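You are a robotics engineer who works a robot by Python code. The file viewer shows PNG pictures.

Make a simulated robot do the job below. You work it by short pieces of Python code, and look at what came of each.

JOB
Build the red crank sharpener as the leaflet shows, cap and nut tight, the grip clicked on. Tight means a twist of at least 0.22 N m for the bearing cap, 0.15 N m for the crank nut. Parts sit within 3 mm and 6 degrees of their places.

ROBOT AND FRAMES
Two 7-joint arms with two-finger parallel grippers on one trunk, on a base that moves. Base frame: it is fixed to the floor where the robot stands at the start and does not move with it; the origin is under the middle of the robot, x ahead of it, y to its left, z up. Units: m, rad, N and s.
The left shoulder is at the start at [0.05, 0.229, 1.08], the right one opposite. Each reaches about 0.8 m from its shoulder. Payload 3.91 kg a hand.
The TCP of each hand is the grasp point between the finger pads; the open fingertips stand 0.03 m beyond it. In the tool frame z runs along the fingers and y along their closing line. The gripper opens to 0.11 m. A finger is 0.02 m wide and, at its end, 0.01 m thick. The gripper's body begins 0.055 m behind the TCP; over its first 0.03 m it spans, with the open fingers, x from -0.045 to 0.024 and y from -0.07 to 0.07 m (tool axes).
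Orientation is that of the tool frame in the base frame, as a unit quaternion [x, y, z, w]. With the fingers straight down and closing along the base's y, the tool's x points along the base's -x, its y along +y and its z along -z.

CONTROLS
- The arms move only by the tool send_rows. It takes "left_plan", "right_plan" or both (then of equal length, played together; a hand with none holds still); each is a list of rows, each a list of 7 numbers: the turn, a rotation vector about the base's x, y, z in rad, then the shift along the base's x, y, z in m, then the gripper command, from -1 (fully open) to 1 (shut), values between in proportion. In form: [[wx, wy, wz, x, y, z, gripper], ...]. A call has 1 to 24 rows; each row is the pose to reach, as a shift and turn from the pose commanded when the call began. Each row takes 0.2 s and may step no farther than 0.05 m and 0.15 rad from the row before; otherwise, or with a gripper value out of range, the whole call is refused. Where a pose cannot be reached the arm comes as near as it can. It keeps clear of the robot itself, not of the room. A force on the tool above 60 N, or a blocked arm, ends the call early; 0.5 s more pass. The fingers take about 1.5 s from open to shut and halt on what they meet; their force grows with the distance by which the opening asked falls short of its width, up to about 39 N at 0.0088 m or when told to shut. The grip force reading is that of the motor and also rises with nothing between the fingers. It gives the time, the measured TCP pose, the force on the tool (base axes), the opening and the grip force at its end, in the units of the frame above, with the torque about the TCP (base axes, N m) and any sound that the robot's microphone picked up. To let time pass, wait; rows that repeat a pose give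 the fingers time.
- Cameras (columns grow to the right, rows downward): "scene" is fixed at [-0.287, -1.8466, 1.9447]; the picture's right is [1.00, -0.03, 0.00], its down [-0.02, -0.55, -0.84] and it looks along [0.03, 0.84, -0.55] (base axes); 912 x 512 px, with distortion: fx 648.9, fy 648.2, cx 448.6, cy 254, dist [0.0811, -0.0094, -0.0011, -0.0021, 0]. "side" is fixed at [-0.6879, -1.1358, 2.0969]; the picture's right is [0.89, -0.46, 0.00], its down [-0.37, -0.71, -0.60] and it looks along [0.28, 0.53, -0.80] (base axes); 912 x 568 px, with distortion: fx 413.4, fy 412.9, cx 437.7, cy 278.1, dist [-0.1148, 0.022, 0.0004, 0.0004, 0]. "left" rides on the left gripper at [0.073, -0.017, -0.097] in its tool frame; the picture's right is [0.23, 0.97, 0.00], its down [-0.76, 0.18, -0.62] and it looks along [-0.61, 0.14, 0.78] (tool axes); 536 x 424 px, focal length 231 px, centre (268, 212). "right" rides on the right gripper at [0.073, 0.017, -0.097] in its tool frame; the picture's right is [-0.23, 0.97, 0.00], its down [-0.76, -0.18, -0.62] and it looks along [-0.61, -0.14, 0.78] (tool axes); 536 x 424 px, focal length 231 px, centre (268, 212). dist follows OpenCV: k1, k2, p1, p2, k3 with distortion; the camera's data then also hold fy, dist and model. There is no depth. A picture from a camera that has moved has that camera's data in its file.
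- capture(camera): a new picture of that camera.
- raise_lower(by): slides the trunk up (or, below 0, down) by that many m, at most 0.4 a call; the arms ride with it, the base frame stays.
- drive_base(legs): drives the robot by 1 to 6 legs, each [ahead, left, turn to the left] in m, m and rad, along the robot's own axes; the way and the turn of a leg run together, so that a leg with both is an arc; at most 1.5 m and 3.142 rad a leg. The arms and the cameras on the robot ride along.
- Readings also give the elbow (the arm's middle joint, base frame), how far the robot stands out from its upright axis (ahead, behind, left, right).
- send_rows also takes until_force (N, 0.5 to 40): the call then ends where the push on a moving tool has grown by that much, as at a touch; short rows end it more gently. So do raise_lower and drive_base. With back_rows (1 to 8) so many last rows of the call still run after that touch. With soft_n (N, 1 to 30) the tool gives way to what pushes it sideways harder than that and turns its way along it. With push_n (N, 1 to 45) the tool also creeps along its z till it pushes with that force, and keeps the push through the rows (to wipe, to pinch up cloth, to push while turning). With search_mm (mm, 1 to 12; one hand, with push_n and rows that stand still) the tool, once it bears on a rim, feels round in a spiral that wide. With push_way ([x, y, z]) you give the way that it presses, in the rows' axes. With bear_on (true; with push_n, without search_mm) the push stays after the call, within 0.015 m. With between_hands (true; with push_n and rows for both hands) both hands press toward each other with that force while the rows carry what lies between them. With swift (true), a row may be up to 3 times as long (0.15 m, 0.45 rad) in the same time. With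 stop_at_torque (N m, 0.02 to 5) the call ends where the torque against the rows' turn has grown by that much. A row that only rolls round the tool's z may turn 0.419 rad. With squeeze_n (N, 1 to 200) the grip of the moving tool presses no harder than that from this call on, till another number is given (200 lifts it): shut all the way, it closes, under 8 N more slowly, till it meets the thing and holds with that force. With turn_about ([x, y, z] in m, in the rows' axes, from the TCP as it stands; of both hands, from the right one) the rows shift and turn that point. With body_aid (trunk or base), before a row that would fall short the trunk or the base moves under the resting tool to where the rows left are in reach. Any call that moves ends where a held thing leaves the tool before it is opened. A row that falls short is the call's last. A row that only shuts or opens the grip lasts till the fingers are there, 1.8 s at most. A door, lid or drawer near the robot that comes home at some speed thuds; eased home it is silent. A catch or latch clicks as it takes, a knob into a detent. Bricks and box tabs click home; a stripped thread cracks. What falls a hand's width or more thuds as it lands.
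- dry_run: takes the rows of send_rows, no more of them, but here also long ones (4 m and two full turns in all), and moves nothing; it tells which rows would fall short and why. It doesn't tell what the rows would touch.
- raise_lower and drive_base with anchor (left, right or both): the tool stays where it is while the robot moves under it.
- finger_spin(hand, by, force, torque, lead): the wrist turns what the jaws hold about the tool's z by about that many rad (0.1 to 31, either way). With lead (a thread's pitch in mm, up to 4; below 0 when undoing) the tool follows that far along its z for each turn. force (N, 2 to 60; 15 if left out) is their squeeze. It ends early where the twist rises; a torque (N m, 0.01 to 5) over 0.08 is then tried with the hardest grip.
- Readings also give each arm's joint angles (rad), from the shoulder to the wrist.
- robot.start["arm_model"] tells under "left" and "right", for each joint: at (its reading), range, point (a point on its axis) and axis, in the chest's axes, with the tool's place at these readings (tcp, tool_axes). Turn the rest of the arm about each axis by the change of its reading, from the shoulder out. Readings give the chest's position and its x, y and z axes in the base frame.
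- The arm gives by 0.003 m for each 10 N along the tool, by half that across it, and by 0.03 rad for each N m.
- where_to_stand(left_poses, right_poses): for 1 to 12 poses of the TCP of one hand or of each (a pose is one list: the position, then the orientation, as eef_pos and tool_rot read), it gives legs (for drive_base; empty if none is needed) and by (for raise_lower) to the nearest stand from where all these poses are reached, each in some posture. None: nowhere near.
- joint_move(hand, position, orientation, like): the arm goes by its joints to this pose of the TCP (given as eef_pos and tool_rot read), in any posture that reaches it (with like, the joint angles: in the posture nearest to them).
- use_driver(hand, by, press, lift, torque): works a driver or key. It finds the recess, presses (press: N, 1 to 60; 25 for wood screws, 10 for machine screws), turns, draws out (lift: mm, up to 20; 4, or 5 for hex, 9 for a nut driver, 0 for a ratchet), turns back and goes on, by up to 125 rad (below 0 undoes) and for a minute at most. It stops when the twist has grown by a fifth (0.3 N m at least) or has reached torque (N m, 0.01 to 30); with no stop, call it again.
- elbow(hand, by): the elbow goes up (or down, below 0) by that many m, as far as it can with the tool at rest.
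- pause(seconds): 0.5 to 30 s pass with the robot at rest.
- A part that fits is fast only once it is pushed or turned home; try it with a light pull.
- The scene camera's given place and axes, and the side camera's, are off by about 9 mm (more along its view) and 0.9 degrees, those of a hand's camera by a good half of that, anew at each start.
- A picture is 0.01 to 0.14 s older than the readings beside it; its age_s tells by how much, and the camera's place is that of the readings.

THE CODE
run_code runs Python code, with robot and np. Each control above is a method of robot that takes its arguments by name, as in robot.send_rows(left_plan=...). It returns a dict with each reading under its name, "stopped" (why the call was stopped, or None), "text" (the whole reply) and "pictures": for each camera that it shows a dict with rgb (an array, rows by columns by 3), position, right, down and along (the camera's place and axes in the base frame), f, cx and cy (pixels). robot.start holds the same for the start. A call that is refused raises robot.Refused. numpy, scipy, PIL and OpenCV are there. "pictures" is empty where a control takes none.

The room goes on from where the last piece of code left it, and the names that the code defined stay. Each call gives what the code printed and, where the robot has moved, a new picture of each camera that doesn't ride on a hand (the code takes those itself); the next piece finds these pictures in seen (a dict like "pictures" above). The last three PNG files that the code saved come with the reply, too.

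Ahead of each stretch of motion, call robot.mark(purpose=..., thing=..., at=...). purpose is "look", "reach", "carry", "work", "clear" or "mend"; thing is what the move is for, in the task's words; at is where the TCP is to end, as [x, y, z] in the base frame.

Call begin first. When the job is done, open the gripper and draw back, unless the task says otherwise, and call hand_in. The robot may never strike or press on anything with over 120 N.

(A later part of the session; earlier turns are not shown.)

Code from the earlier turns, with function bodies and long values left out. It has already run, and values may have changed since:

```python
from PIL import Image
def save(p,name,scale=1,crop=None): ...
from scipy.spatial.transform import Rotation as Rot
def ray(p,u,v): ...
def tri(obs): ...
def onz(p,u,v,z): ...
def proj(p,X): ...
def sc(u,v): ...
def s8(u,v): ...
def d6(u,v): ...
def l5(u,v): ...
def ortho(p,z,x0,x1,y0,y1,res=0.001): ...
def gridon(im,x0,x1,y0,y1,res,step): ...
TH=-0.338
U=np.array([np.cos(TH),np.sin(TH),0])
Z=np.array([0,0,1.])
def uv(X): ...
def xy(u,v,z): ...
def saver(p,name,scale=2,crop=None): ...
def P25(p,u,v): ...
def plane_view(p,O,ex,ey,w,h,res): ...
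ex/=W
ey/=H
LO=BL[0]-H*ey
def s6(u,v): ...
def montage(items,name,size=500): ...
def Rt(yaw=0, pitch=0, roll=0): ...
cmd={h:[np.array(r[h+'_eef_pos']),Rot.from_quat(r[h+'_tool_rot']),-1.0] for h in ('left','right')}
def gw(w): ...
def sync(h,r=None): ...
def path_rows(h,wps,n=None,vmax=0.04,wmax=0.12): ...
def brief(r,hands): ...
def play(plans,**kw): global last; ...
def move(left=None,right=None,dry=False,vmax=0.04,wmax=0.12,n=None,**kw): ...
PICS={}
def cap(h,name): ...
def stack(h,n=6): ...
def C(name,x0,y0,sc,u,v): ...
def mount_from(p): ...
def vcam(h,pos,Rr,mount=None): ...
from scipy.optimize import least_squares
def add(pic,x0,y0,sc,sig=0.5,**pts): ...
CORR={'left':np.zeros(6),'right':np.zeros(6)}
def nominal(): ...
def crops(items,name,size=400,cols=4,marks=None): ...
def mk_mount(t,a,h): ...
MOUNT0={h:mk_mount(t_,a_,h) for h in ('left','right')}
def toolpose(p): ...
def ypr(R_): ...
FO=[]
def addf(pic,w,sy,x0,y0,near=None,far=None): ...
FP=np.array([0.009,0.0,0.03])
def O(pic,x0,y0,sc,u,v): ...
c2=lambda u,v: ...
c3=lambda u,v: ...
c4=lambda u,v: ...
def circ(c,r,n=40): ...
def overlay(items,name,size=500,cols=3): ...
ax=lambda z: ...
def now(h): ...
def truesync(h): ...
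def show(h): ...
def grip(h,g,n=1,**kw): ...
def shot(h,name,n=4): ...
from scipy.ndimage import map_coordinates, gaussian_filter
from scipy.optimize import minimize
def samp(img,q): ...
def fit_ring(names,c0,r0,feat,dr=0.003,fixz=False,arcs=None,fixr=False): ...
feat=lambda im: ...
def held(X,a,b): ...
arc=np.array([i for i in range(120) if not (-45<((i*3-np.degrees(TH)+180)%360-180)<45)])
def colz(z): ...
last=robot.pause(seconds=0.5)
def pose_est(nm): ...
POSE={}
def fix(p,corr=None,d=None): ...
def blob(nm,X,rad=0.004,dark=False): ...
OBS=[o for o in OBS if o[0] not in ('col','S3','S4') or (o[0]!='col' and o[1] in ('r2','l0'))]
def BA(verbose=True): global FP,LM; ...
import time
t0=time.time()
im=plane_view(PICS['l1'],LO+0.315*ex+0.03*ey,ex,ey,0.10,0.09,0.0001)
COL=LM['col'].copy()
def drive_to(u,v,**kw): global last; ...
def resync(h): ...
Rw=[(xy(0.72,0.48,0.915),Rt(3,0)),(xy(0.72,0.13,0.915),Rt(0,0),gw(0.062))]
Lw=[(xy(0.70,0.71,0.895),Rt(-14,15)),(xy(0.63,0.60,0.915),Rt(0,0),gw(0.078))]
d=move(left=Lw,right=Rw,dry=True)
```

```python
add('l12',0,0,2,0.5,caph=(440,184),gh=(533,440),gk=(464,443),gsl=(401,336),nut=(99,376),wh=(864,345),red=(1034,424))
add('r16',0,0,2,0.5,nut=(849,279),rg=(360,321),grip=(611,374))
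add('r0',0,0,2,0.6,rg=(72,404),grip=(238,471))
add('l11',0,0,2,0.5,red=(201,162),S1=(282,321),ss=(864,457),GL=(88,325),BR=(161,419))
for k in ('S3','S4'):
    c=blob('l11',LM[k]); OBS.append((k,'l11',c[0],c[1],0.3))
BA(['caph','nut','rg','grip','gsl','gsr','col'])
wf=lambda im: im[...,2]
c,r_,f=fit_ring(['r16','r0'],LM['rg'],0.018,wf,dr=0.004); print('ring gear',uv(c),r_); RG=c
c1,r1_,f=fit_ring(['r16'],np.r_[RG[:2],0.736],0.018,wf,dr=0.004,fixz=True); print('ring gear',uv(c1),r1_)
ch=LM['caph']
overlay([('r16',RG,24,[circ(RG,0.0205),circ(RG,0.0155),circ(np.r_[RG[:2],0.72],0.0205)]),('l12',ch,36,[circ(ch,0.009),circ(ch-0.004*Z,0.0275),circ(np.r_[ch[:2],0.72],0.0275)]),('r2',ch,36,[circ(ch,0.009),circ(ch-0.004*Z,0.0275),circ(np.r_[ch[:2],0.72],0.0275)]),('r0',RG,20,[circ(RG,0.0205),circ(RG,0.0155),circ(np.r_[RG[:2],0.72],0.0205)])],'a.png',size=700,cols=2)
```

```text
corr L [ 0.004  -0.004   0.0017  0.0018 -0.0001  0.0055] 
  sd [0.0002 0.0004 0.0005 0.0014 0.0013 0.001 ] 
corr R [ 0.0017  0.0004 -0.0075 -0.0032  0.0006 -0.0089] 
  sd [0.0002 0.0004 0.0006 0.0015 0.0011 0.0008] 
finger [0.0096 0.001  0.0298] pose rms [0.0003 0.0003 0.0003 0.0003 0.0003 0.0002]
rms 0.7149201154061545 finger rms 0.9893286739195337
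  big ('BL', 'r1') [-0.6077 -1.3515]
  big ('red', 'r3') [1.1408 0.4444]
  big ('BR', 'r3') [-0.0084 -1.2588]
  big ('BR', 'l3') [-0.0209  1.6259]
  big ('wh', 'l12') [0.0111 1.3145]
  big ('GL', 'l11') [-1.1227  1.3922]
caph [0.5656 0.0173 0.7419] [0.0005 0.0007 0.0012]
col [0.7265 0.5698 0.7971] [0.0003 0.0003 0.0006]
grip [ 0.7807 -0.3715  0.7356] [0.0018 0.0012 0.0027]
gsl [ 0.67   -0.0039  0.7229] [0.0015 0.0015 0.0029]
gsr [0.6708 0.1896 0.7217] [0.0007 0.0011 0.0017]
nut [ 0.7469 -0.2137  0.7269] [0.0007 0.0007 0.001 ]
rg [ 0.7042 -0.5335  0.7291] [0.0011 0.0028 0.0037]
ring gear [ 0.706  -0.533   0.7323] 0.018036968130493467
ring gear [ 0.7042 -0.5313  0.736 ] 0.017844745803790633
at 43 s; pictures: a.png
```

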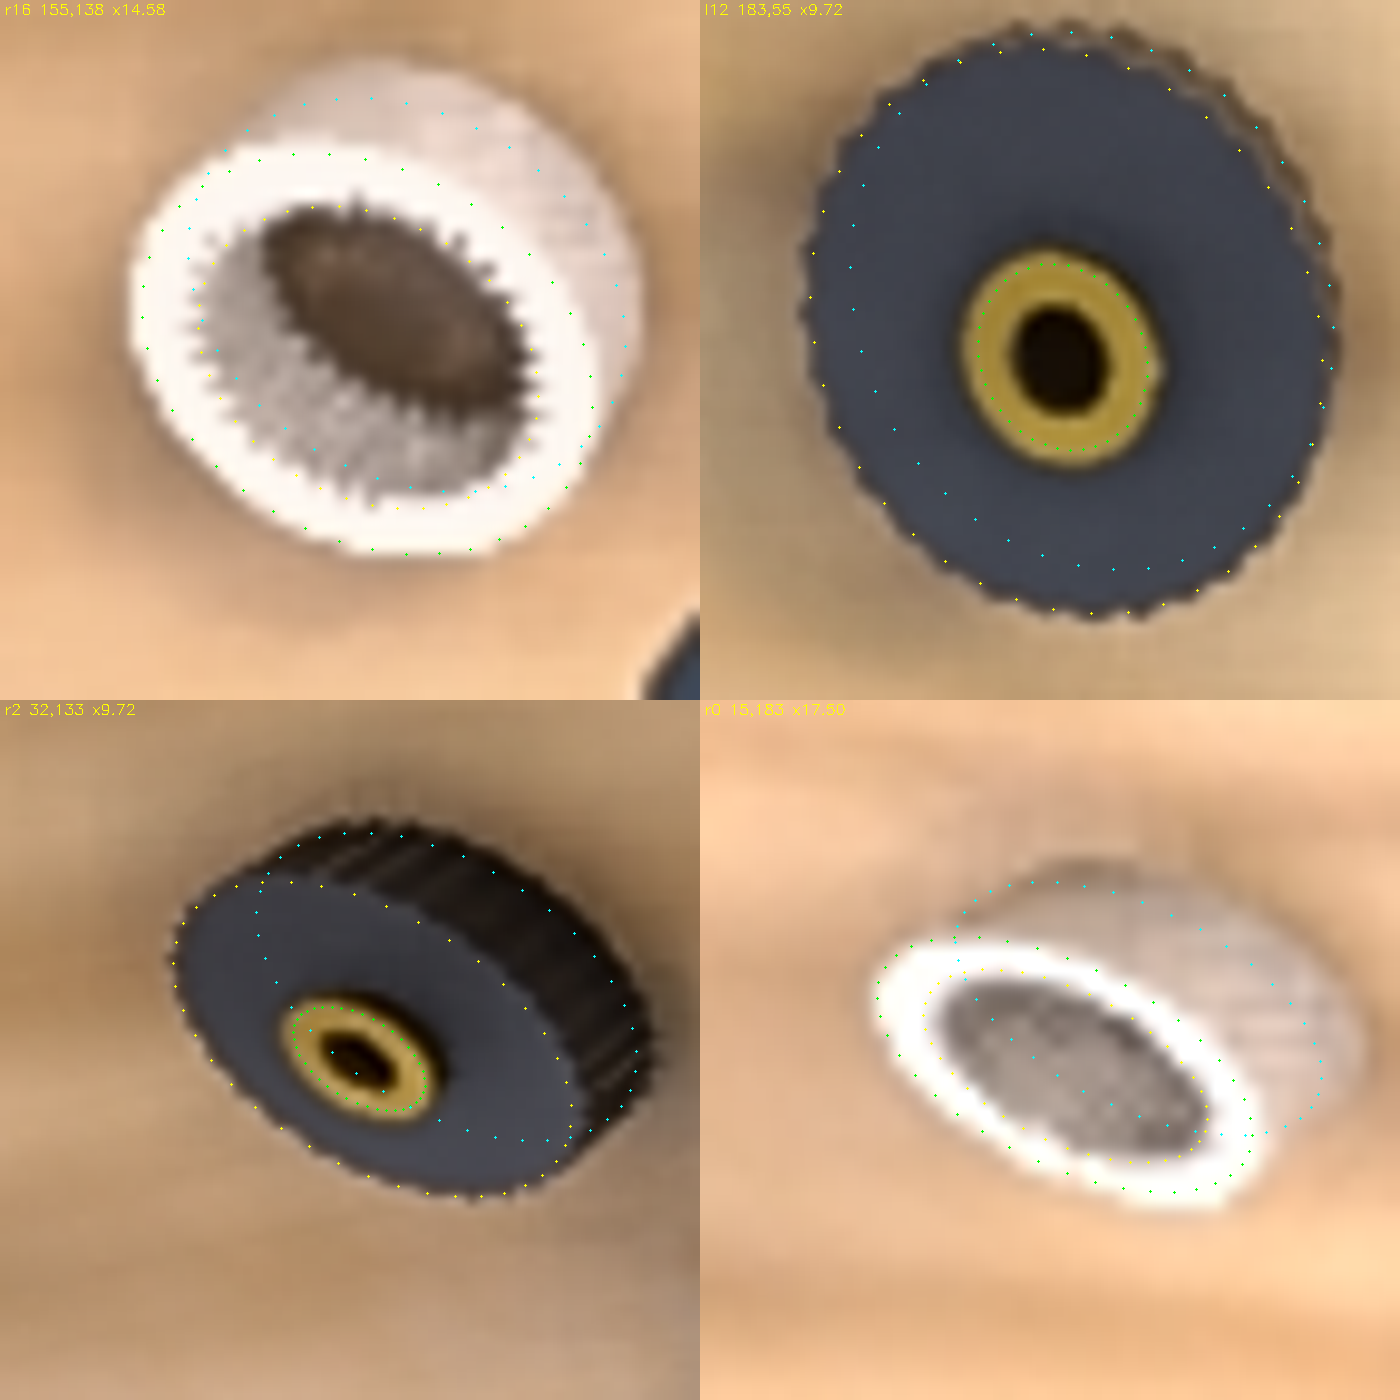

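```python
Rw=[(xy(0.695,-0.50,0.86),Rt(-20,0)),(xy(0.7037,-0.531,0.792),Rt(-28,0),gw(0.06))]
Lw=[(xy(0.568,0.028,0.85),Rt(0,0)),(xy(0.5656,0.0173,0.792),Rt(0,0),gw(0.076))]
d=move(left=Lw,right=Rw+[(xy(0.7037,-0.531,0.76),)],dry=True)
if 'every row' in d['text']:
    robot.mark(purpose='reach',thing='ring gear and bearing cap',at=list(Rw[-1][0]))
    move(left=Lw,right=Rw,vmax=0.03)
    shot('left','l13'); shot('right','r17')
    c,r_,f=fit_ring(['r16','r17'],np.r_[RG[:2],0.737],0.018,wf,dr=0.004); print('ring gear',uv(c),r_); RG=c
    c1,r1_,f=fit_ring(['r17'],np.r_[RG[:2],0.737],0.018,wf,dr=0.004,fixz=True); print('ring gear',uv(c1),r1_)
    yf=lambda im: im[...,0]-im[...,2]*0.7
    c,r_,f=fit_ring(['l12','l13','r2','r1'],LM['caph'],0.008,yf,dr=0.004); print('cap',uv(c),r_); CH=c
    c1,r1_,f=fit_ring(['l13'],CH,0.008,yf,dr=0.004,fixz=True); print('cap',uv(c1),r1_)
    overlay([('r17',RG,48,[circ(RG,0.021),circ(RG,0.0155),circ(np.r_[RG[:2],0.719],0.021)]),('l13',CH,56,[circ(CH,0.0105),circ(CH-0.004*Z,0.028),circ(np.r_[CH[:2],0.719],0.028)])],'a.png',size=780,cols=2)
```

```text
7 rows: every row is in reach
left uvz [0.5658 0.0172 0.7923] yaw,pitch,roll [-0.1  0.1 -0.3] F [0.4 0.1 0.1] M [0.01 0.   0.  ] w 0.0838 gf 0.1 q [1.58, 0.403, -1.913, 1.943, -1.689, 1.248, -1.581]
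right uvz [ 0.7045 -0.5302  0.7917] yaw,pitch,roll [-27.8  -0.    0.1] F [ 0.3 -0.1 -0.2] M [0.02 0.02 0.02] w 0.06 gf 0.1 q [1.283, 1.056, -1.447, 1.096, -1.637, 1.395, -2.623]
stopped: None t 45.9 chest [ 0.1986 -0.0296  1.0828]
left joints allow a turn about the tool's z of: [1.396, -4.887]
right joints allow a turn about the tool's z of: [5.585, -0.349]
ring gear [ 0.7018 -0.5282  0.7419] 0.017235675246186407
ring gear [ 0.7037 -0.53    0.737 ] 0.017590637271668628
cap [0.5658 0.0171 0.7418] 0.007617918038067041
cap [0.5644 0.0175 0.7418] 0.008578668514852889
at 46 s; pictures: scene, side, a.png
```

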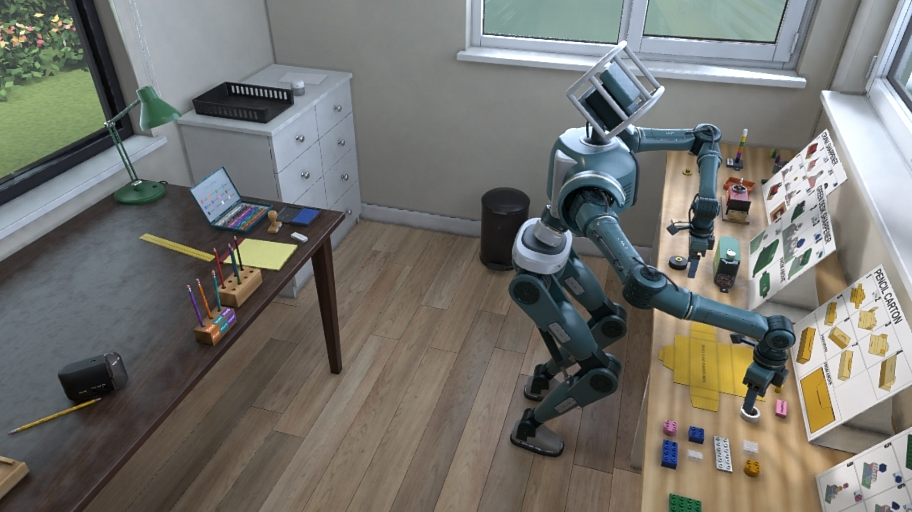

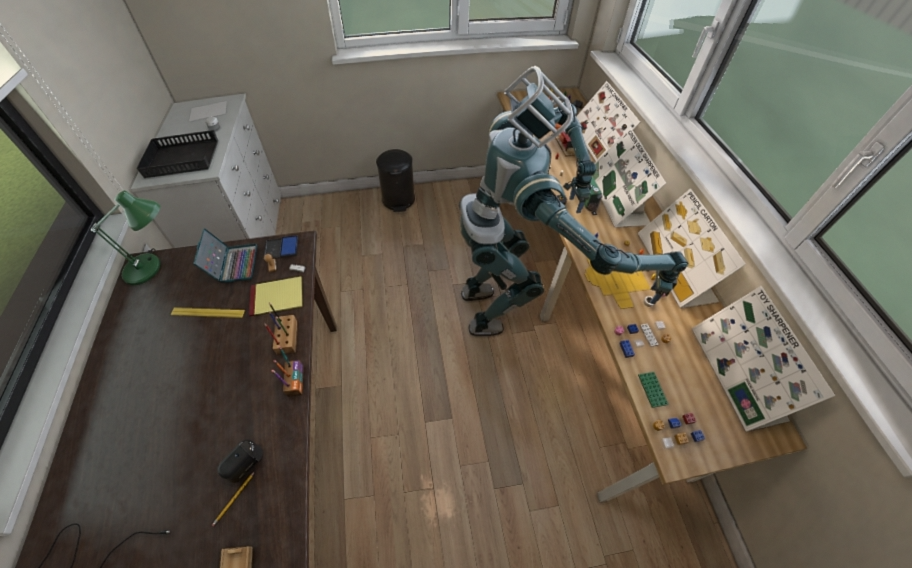

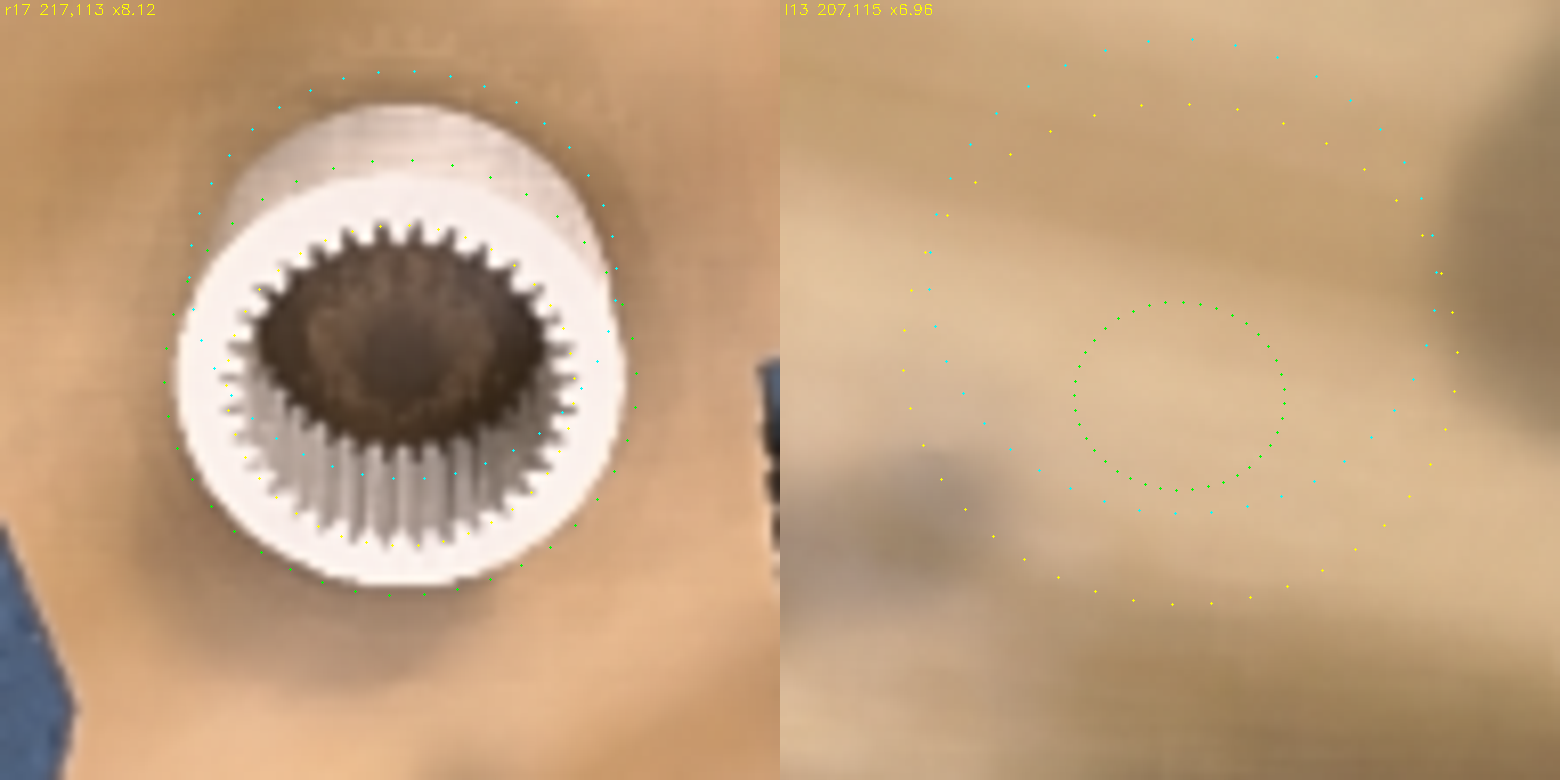

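```python
print(last['text'])
saver(PICS['l13'],'l.png',2)
save(seen['scene'],'s.png',8,(640,190,760,310)); save(seen['side'],'d.png',10,(530,140,630,240))
```

```text
clock: 45.9
left_eef_pos: [0.5395, -0.1714, 0.7923]
left_tool_rot: [0.169, 0.986, -0.003, 0.0]
left_ft_force: [0.4, 0.0, 0.1]
left_moment: [0.01, 0.0, 0.0]
left_gripper_width: 0.0838
left_gripper_force: 0.1
left_joint angles: [1.58, 0.403, -1.913, 1.943, -1.689, 1.248, -1.581]
left_elbow: [0.6117, 0.1048, 1.0799]
right_eef_pos: [0.4888, -0.7338, 0.7917]
right_tool_rot: [0.4, 0.917, 0.001, 0.0]
right_ft_force: [0.2, -0.2, -0.2]
right_moment: [0.02, 0.01, 0.02]
right_gripper_width: 0.06
right_gripper_force: 0.1
right_joint angles: [1.283, 1.056, -1.447, 1.096, -1.637, 1.395, -2.623]
right_elbow: [0.2151, -0.6262, 1.0348]
left joints allow a turn about the tool's z of: [1.396, -4.887]
right joints allow a turn about the tool's z of: [5.585, -0.349]
trunk travel left (down, up): [-0.302, 0.201]
robot x, y, heading: [0.1785, -0.095, -0.342]
stands out: [0.556, 0.295, 0.396, 0.559]
chest position: [0.1775, -0.0938, 1.0828]
chest axes: [[0.9418, -0.3363, 0.0], [0.3363, 0.9418, 0.0], [0.0, 0.0, 1.0]]
at 46 s; pictures: l.png, s.png, d.png
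```

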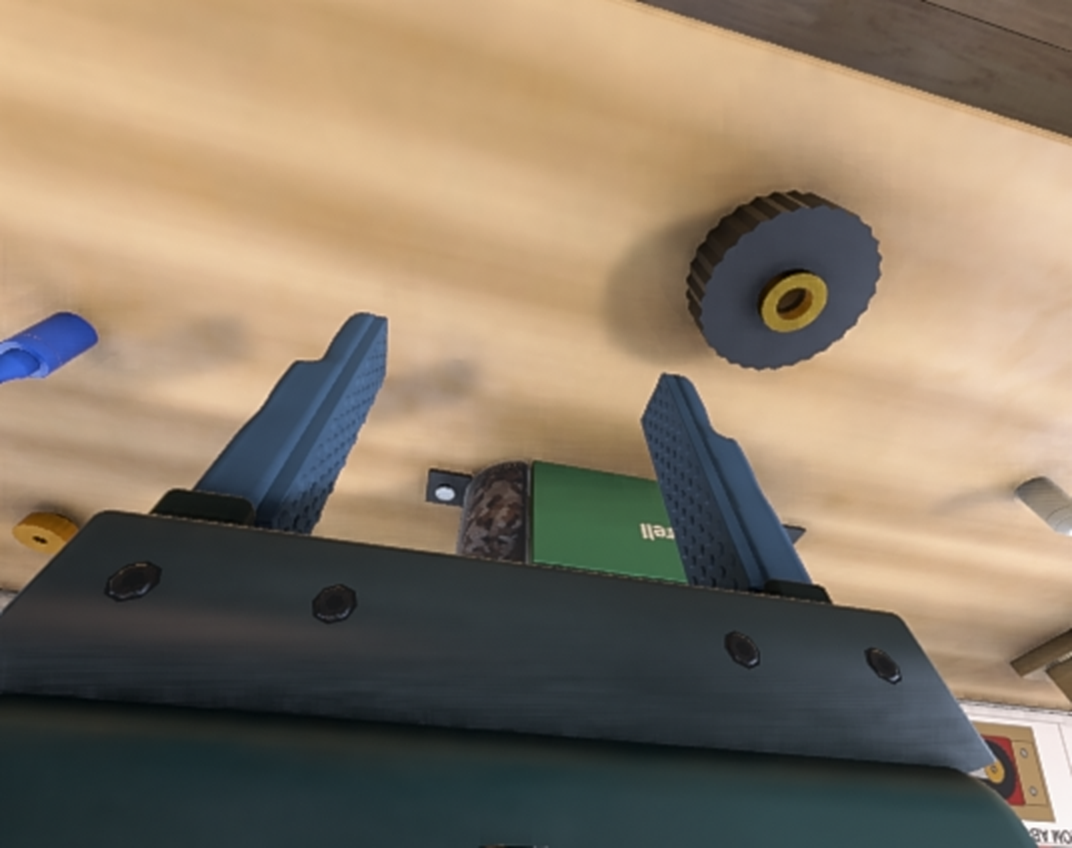

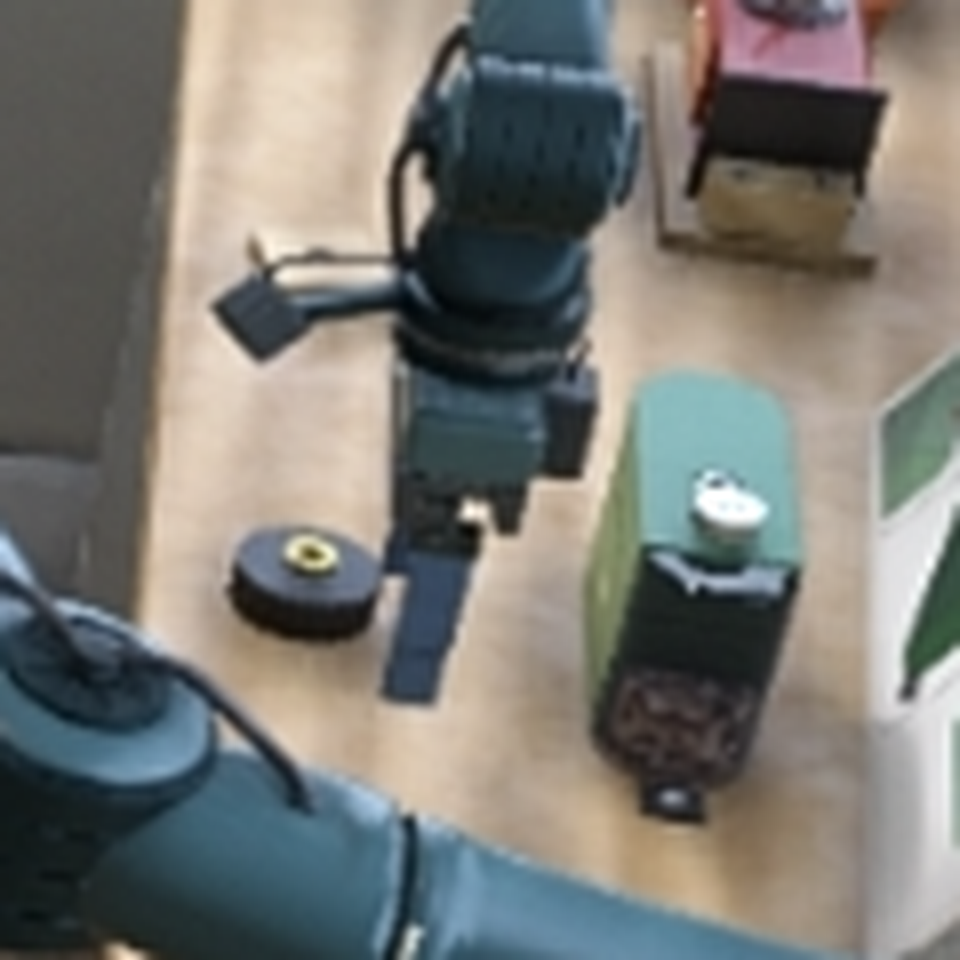

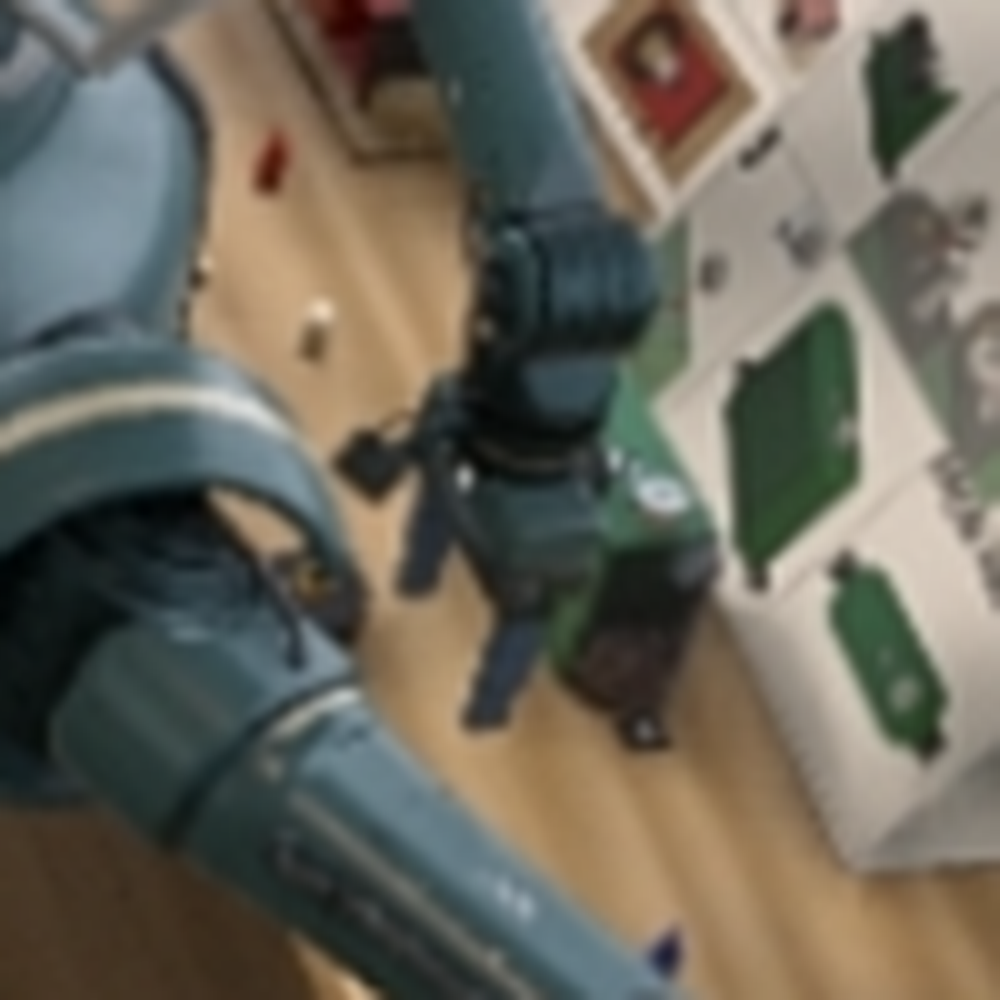

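```python
def fit_edge(nm,c0,r0,feat,sign=1,arc=None,dr=0.0008,fixr=False):
    F=fix(nm); I=gaussian_filter(feat(PICS[nm]['rgb'].astype(float)),0.6)
    a=np.arange(120)*3-np.degrees(TH)   # azimuth in the bench frame
    m=np.ones(120,bool) if arc is None else (np.abs((a-arc[0]+180)%360-180)<=arc[1])
    def sc_(x):
        c=c0+np.r_[x[:2]*1e-3,0]; r_=r0+(0 if fixr else x[2]*1e-3)
        return -sign*(samp(I,proj(F,circ(c,r_-dr,120)))-samp(I,proj(F,circ(c,r_+dr,120))))[m].mean()
    s=minimize(sc_,np.zeros(3),method='Nelder-Mead',options=dict(initial_simplex=np.vstack([np.zeros(3),np.eye(3)*0.8]),xatol=0.01,fatol=0.001))
    return c0+np.r_[s.x[:2]*1e-3,0],r0+(0 if fixr else s.x[2]*1e-3),s.fun
for zt in (0.735,0.737,0.739):
    c0=onz(*O('r17',217,113,780/96,400,380),zt)
    c,r_,f=fit_edge('r17',c0,0.0205,wf); print(zt,uv(c),r_,f, 'near bottom edge z', [ (lambda o,d: (o+d*((c-o)@d0-r_)/(d@d0))[2])(*ray(*O('r17',217,113,780/96,400,103))) for d0 in [(lambda e: e/np.linalg.norm(e))((c-fix('r17')['position'])*[1,1,0])]])
    c2_,r2_,f=fit_edge('r16',c,0.0205,wf); print('   r16',uv(c2_),r2_)
c0=onz(fix('l13'),794/2-.25,301/2-.25,0.7418); c,r_,f=fit_edge('l13',c0,0.0105,yf); print('cap bush',uv(c),r_); CH=c
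c,r_,f=fit_edge('l13',c0-0.004*Z,0.028,lambda im: im[...,0],sign=-1,arc=(45,110)); print('cap rim',uv(c),r_)
print('green screw',uv(onz(fix('l13'),444/2,492/2,0.7225)),uv(LM['gsl']))
overlay([('l13',CH,60,[circ(CH,0.0105),circ(CH-0.004*Z,0.028),circ(np.r_[CH[:2],0.719],0.028)])],'a.png',size=780,cols=2)
```

```text
0.735 [ 0.7043 -0.5306  0.735 ] 0.020873097172426372 -77.91187429721016 near bottom edge z [np.float64(0.717165760961277)]
   r16 [ 0.7044 -0.5316  0.735 ] 0.021171035721622437
0.737 [ 0.7036 -0.5299  0.737 ] 0.020606603959664987 -78.51099187257539 near bottom edge z [np.float64(0.719362648277331)]
   r16 [ 0.7036 -0.5305  0.737 ] 0.021017554046276594
0.739 [ 0.7029 -0.5292  0.739 ] 0.02034901245895352 -79.11281171985756 near bottom edge z [np.float64(0.7215841618484091)]
   r16 [ 0.7028 -0.5294  0.739 ] 0.020871982509429742
cap bush [0.5319 0.0984 0.7418] 0.010064800411678062
cap rim [0.5314 0.0975 0.7378] 0.02813604582439379
green screw [ 0.6682 -0.0047  0.7225] [ 0.67   -0.0039  0.7229]
at 46 s; pictures: a.png
```

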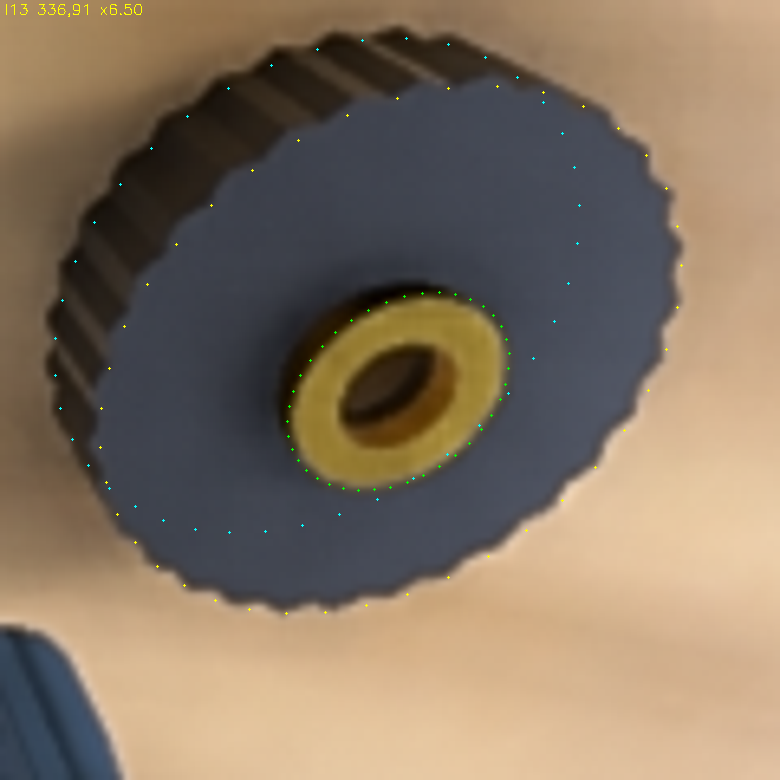

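```python
RG=xy(0.7034,-0.5298,0.7375)
for h in ('left','right'): resync(h)
Rw=[(np.r_[RG[:2],0.761],Rt(-28,0),gw(0.054))]
Lw=[(xy(0.5317,0.098,0.790),Rt(0,0),gw(0.078))]
robot.mark(purpose='mend',thing='bearing cap',at=list(Lw[0][0]))
move(left=Lw,right=Rw,vmax=0.025)
shot('left','l14'); shot('right','r18')
c,r_,f=fit_edge('r18',RG,0.0205,wf); print('ring',uv(c),r_,'tool',uv(fix('r18')['P']))
c,r_,f=fit_edge('l14',CH,0.0102,yf); print('cap bush',uv(c),r_,'tool',uv(fix('l14')['P']))
overlay([('r18',RG,56,[circ(RG,0.0205),circ(np.r_[RG[:2],0.72],0.0205)]),('l14',CH,60,[circ(CH,0.0102),circ(CH-0.004*Z,0.028),circ(np.r_[CH[:2],0.719],0.028)])],'a.png',size=780,cols=2)
```

```text
left uvz [0.5328 0.0987 0.7903] yaw,pitch,roll [-0.1 -0.   0.2] F [-0.4  0.6 -0.5] M [-0.03 -0.04 -0.02] w 0.0773 gf 0.1 q [1.607, 0.684, -1.984, 2.185, -1.778, 1.239, -1.609]
right uvz [ 0.7034 -0.5291  0.7614] yaw,pitch,roll [-28.2  -0.    0. ] F [ 0.1  0.8 -1.1] M [0.03 0.   0.02] w 0.0537 gf 0.1 q [1.225, 1.03, -1.454, 1.056, -1.635, 1.328, -2.632]
stopped: None t 47.7 chest [ 0.1986 -0.0296  1.0828]
left joints allow a turn about the tool's z of: [1.396, -4.712]
right joints allow a turn about the tool's z of: [5.585, -0.349]
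ring [ 0.7029 -0.5289  0.7375] 0.02044645865980272 tool [ 0.7032 -0.5294  0.7612]
cap bush [0.5327 0.0997 0.7418] 0.010203144283956706 tool [0.5326 0.0986 0.7914]
at 48 s; pictures: scene, side, a.png
```

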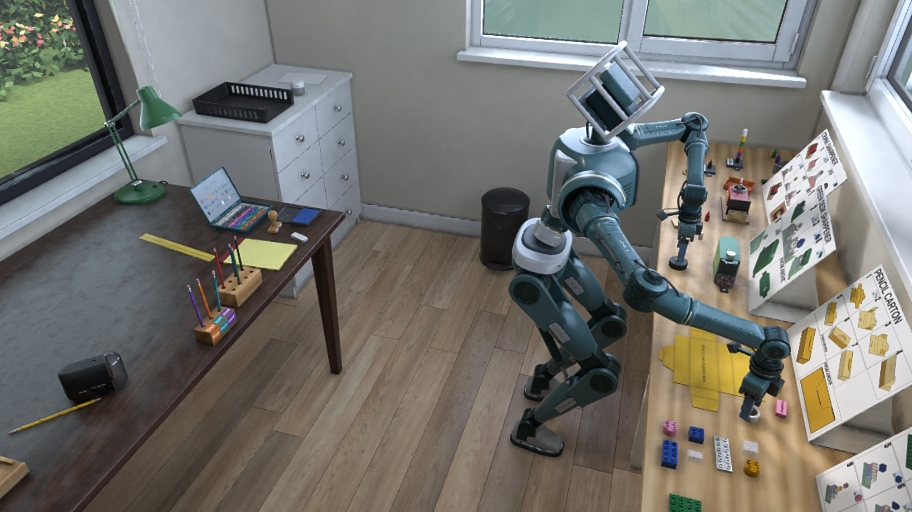

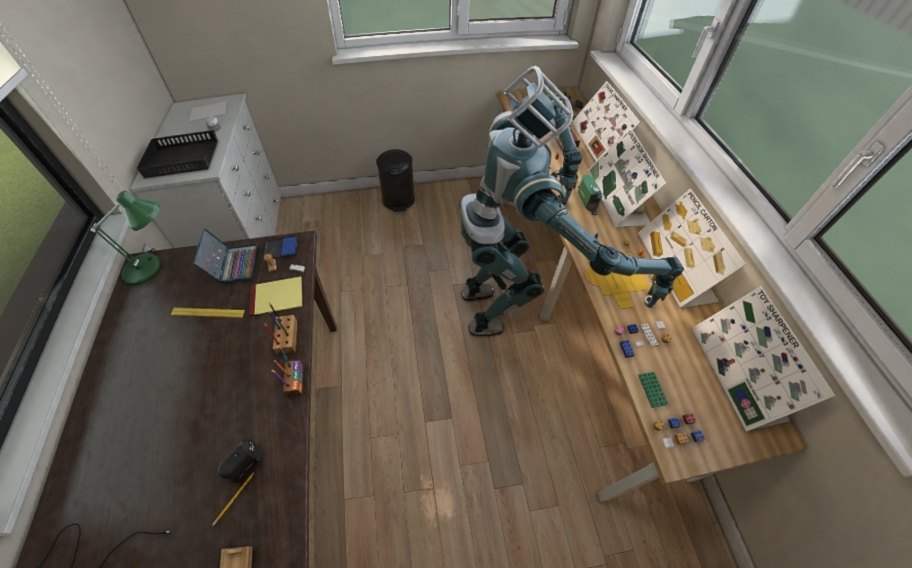

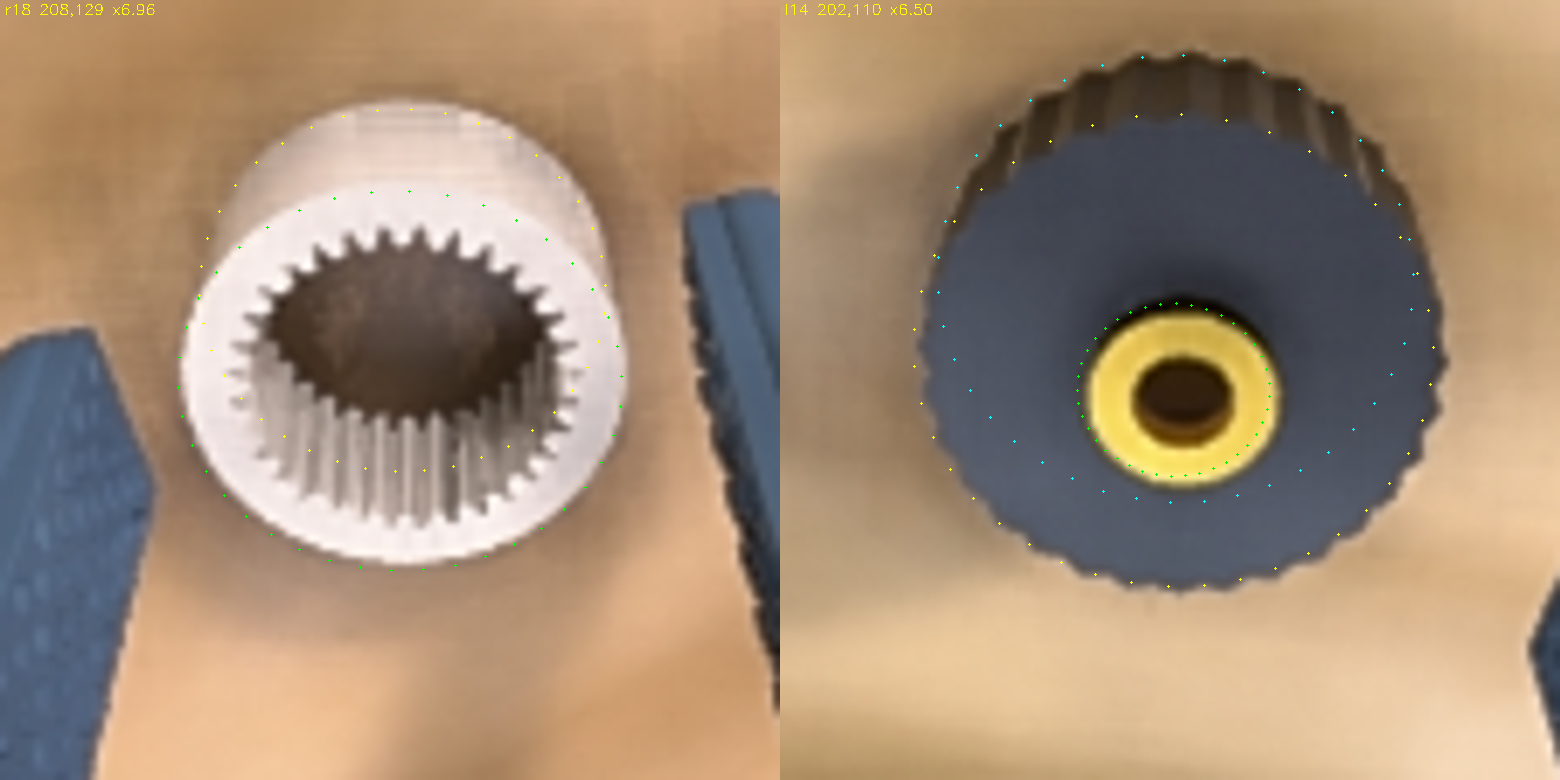

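```python
cmd['left'][0]=fix('l14')['P'].copy(); cmd['left'][1]=fix('l14')['R']
CH=xy(0.5326,0.0995,0.7418)
robot.mark(purpose='reach',thing='bearing cap',at=list(np.r_[CH[:2],0.754]))
move(left=[(np.r_[CH[:2],0.754],Rt(0,0),gw(0.068))],vmax=0.016)
shot('left','l15')
play({'left':np.array([[0,0,0,0,0,0,1.0]]),'right':np.array([[0,0,0,0,0,0,1.0]])},squeeze_n=28)
shot('left','l16'); shot('right','r19')
crops([('r19',266,185,64),('l16',266,185,76)],'a.png',size=780)
```

```text
left uvz [0.5326 0.1007 0.7531] yaw,pitch,roll [-0.1  0.3  0.2] F [ 0.7 -0.2 -0.2] M [ 0.01 -0.01 -0.03] w 0.0681 gf 0.0 q [1.524, 0.661, -2.03, 2.136, -1.885, 1.189, -1.593]
stopped: None t 48.7 chest [ 0.1986 -0.0297  1.0828]
left joints allow a turn about the tool's z of: [1.396, -4.712]
left uvz [0.5328 0.1009 0.7528] yaw,pitch,roll [-0.1  0.3  0.2] F [ 0.4  0.6 -0.2] M [ 0.02 -0.02  0.03] w 0.0561 gf 22.9 q [1.524, 0.661, -2.03, 2.135, -1.887, 1.189, -1.593]
right uvz [ 0.7034 -0.5293  0.7615] yaw,pitch,roll [-28.3  -0.    0.1] F [ 0.  -0.3  0.3] M [ 0.01 -0.02  0.02] w 0.0405 gf 25.0 q [1.225, 1.031, -1.454, 1.056, -1.635, 1.328, -2.632]
stopped: None t 49.9 chest [ 0.1986 -0.0297  1.0828]
left joints allow a turn about the tool's z of: [1.396, -4.712]
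right joints allow a turn about the tool's z of: [5.585, -0.349]
at 50 s; pictures: scene, side, a.png
```

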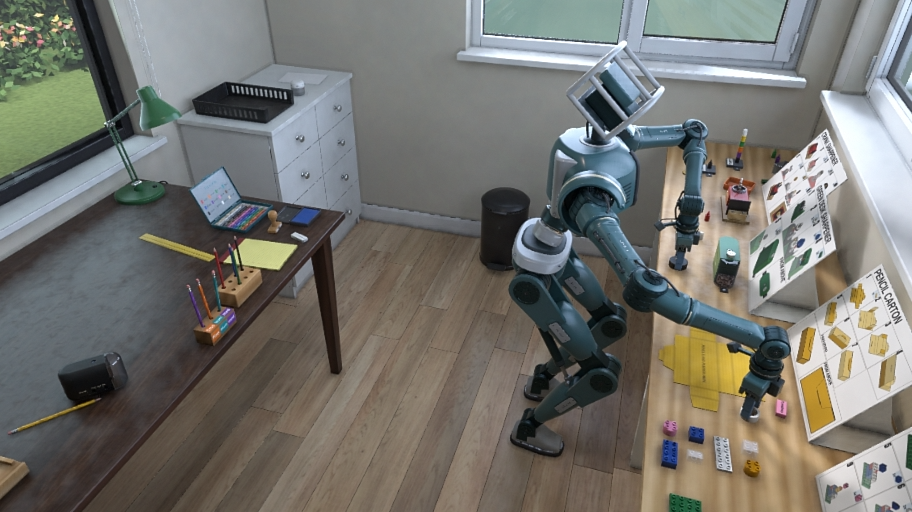

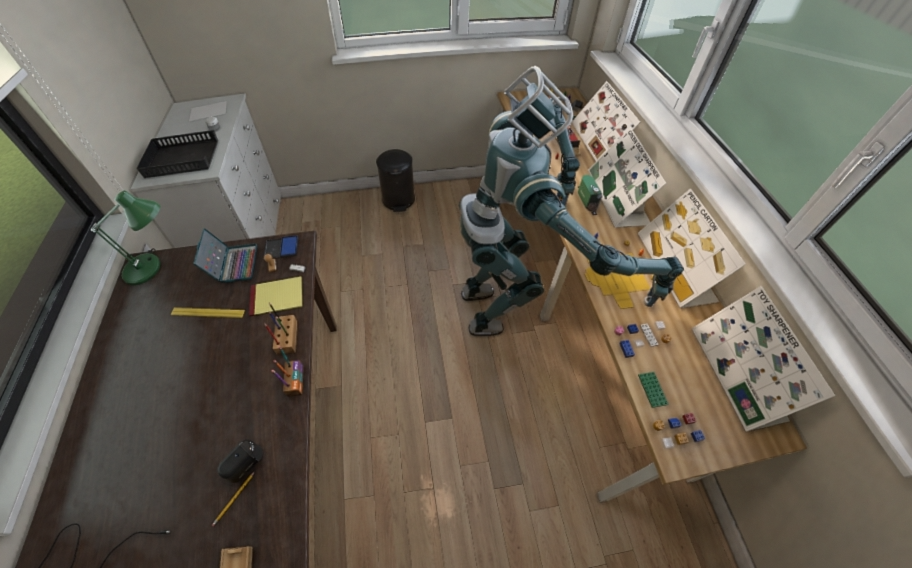

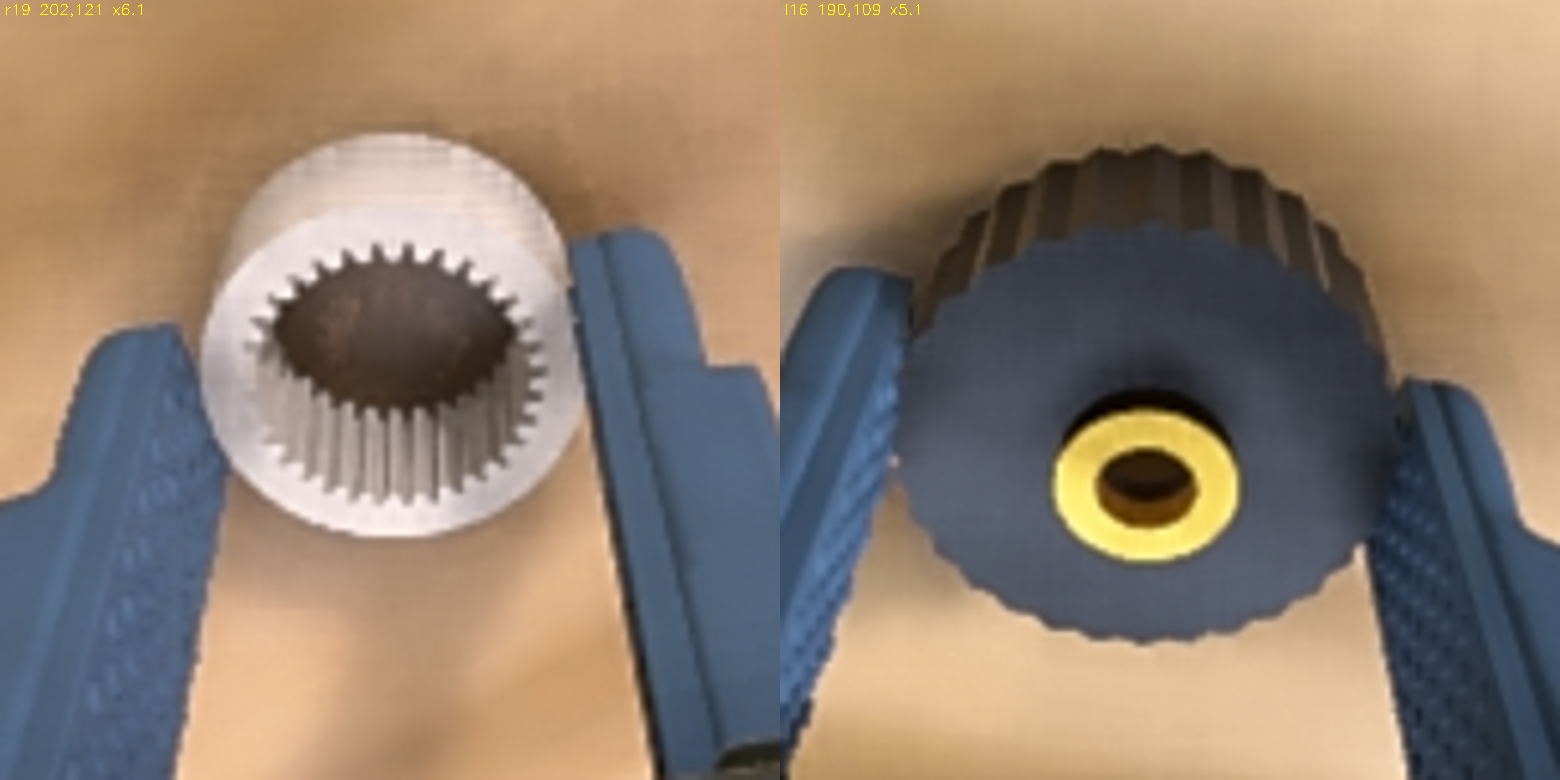

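```python
RG_in=(lambda p: p['R'].inv().apply(fit_edge('r19',RG,0.0205,wf)[0]-p['P']))(fix('r19'))
CH_in=(lambda p: p['R'].inv().apply(fit_edge('l16',CH,0.0102,yf)[0]-p['P']))(fix('l16')); print(RG_in,CH_in)
Rw=[(xy(0.70,-0.52,0.83),Rt(-26,0)),(xy(0.665,-0.27,0.905),Rt(-5,0))]
Lw=[(xy(0.535,0.105,0.83),Rt(0,0)),(xy(0.59,0.17,0.905),Rt(-5,0))]
d=move(left=Lw,right=Rw,dry=True)
if 'every row' in d['text']:
    robot.mark(purpose='carry',thing='ring gear',at=list(xy(0.715,0.26,0.905)))
    move(left=Lw,right=Rw)
    shot('right','r20'); shot('left','l17')
    if abs(last['right_gripper_width']-0.0405)<0.002 and abs(last['left_gripper_width']-0.056)<0.002:
        drive_to(0.25,0.50)
        shot('right','r21'); shot('left','l18')
        saver(PICS['l18'],'l.png',2); saver(PICS['r21'],'r.png',2)
```

```text
[0.0007 0.0005 0.0237] [-0.0001 -0.0001  0.0113]
11 rows: every row is in reach
left uvz [0.5884 0.1714 0.9045] yaw,pitch,roll [-5.   0.2  0. ] F [-1.1 -0.3 -0.6] M [-0.   -0.02  0.03] w 0.0561 gf 23.1 q [1.848, 0.923, -1.852, 2.093, -1.459, 1.436, -2.084]
right uvz [ 0.6663 -0.2689  0.9044] yaw,pitch,roll [-5.1 -0.1 -0.1] F [-0.6  1.1  0. ] M [0.02 0.02 0.  ] w 0.0405 gf 24.4 q [1.489, 0.878, -1.422, 1.766, -1.609, 1.667, -2.175]
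stopped: None t 52.6 chest [ 0.1986 -0.0298  1.0827]
left joints allow a turn about the tool's z of: [0.873, -5.061]
right joints allow a turn about the tool's z of: [5.061, -0.698]
left uvz [0.6417 0.7004 0.9045] yaw,pitch,roll [-5.   0.2  0.2] F [-0.   0.4 -0.7] M [0. 0. 0.] w 0.0561 gf 22.9 q [1.848, 0.922, -1.854, 2.094, -1.461, 1.436, -2.082]
right uvz [0.7174 0.2608 0.9043] yaw,pitch,roll [-5.2  0.  -0.1] F [-0.  -0.5  0. ] M [ 0.01 -0.01  0.01] w 0.0405 gf 24.3 q [1.489, 0.878, -1.422, 1.766, -1.607, 1.667, -2.173]
stopped: None t 57.7 chest [0.2504 0.4986 1.0822]
[0.3997, 0.3907, -0.34]
at 58 s; pictures: scene, side, l.png, r.png
```

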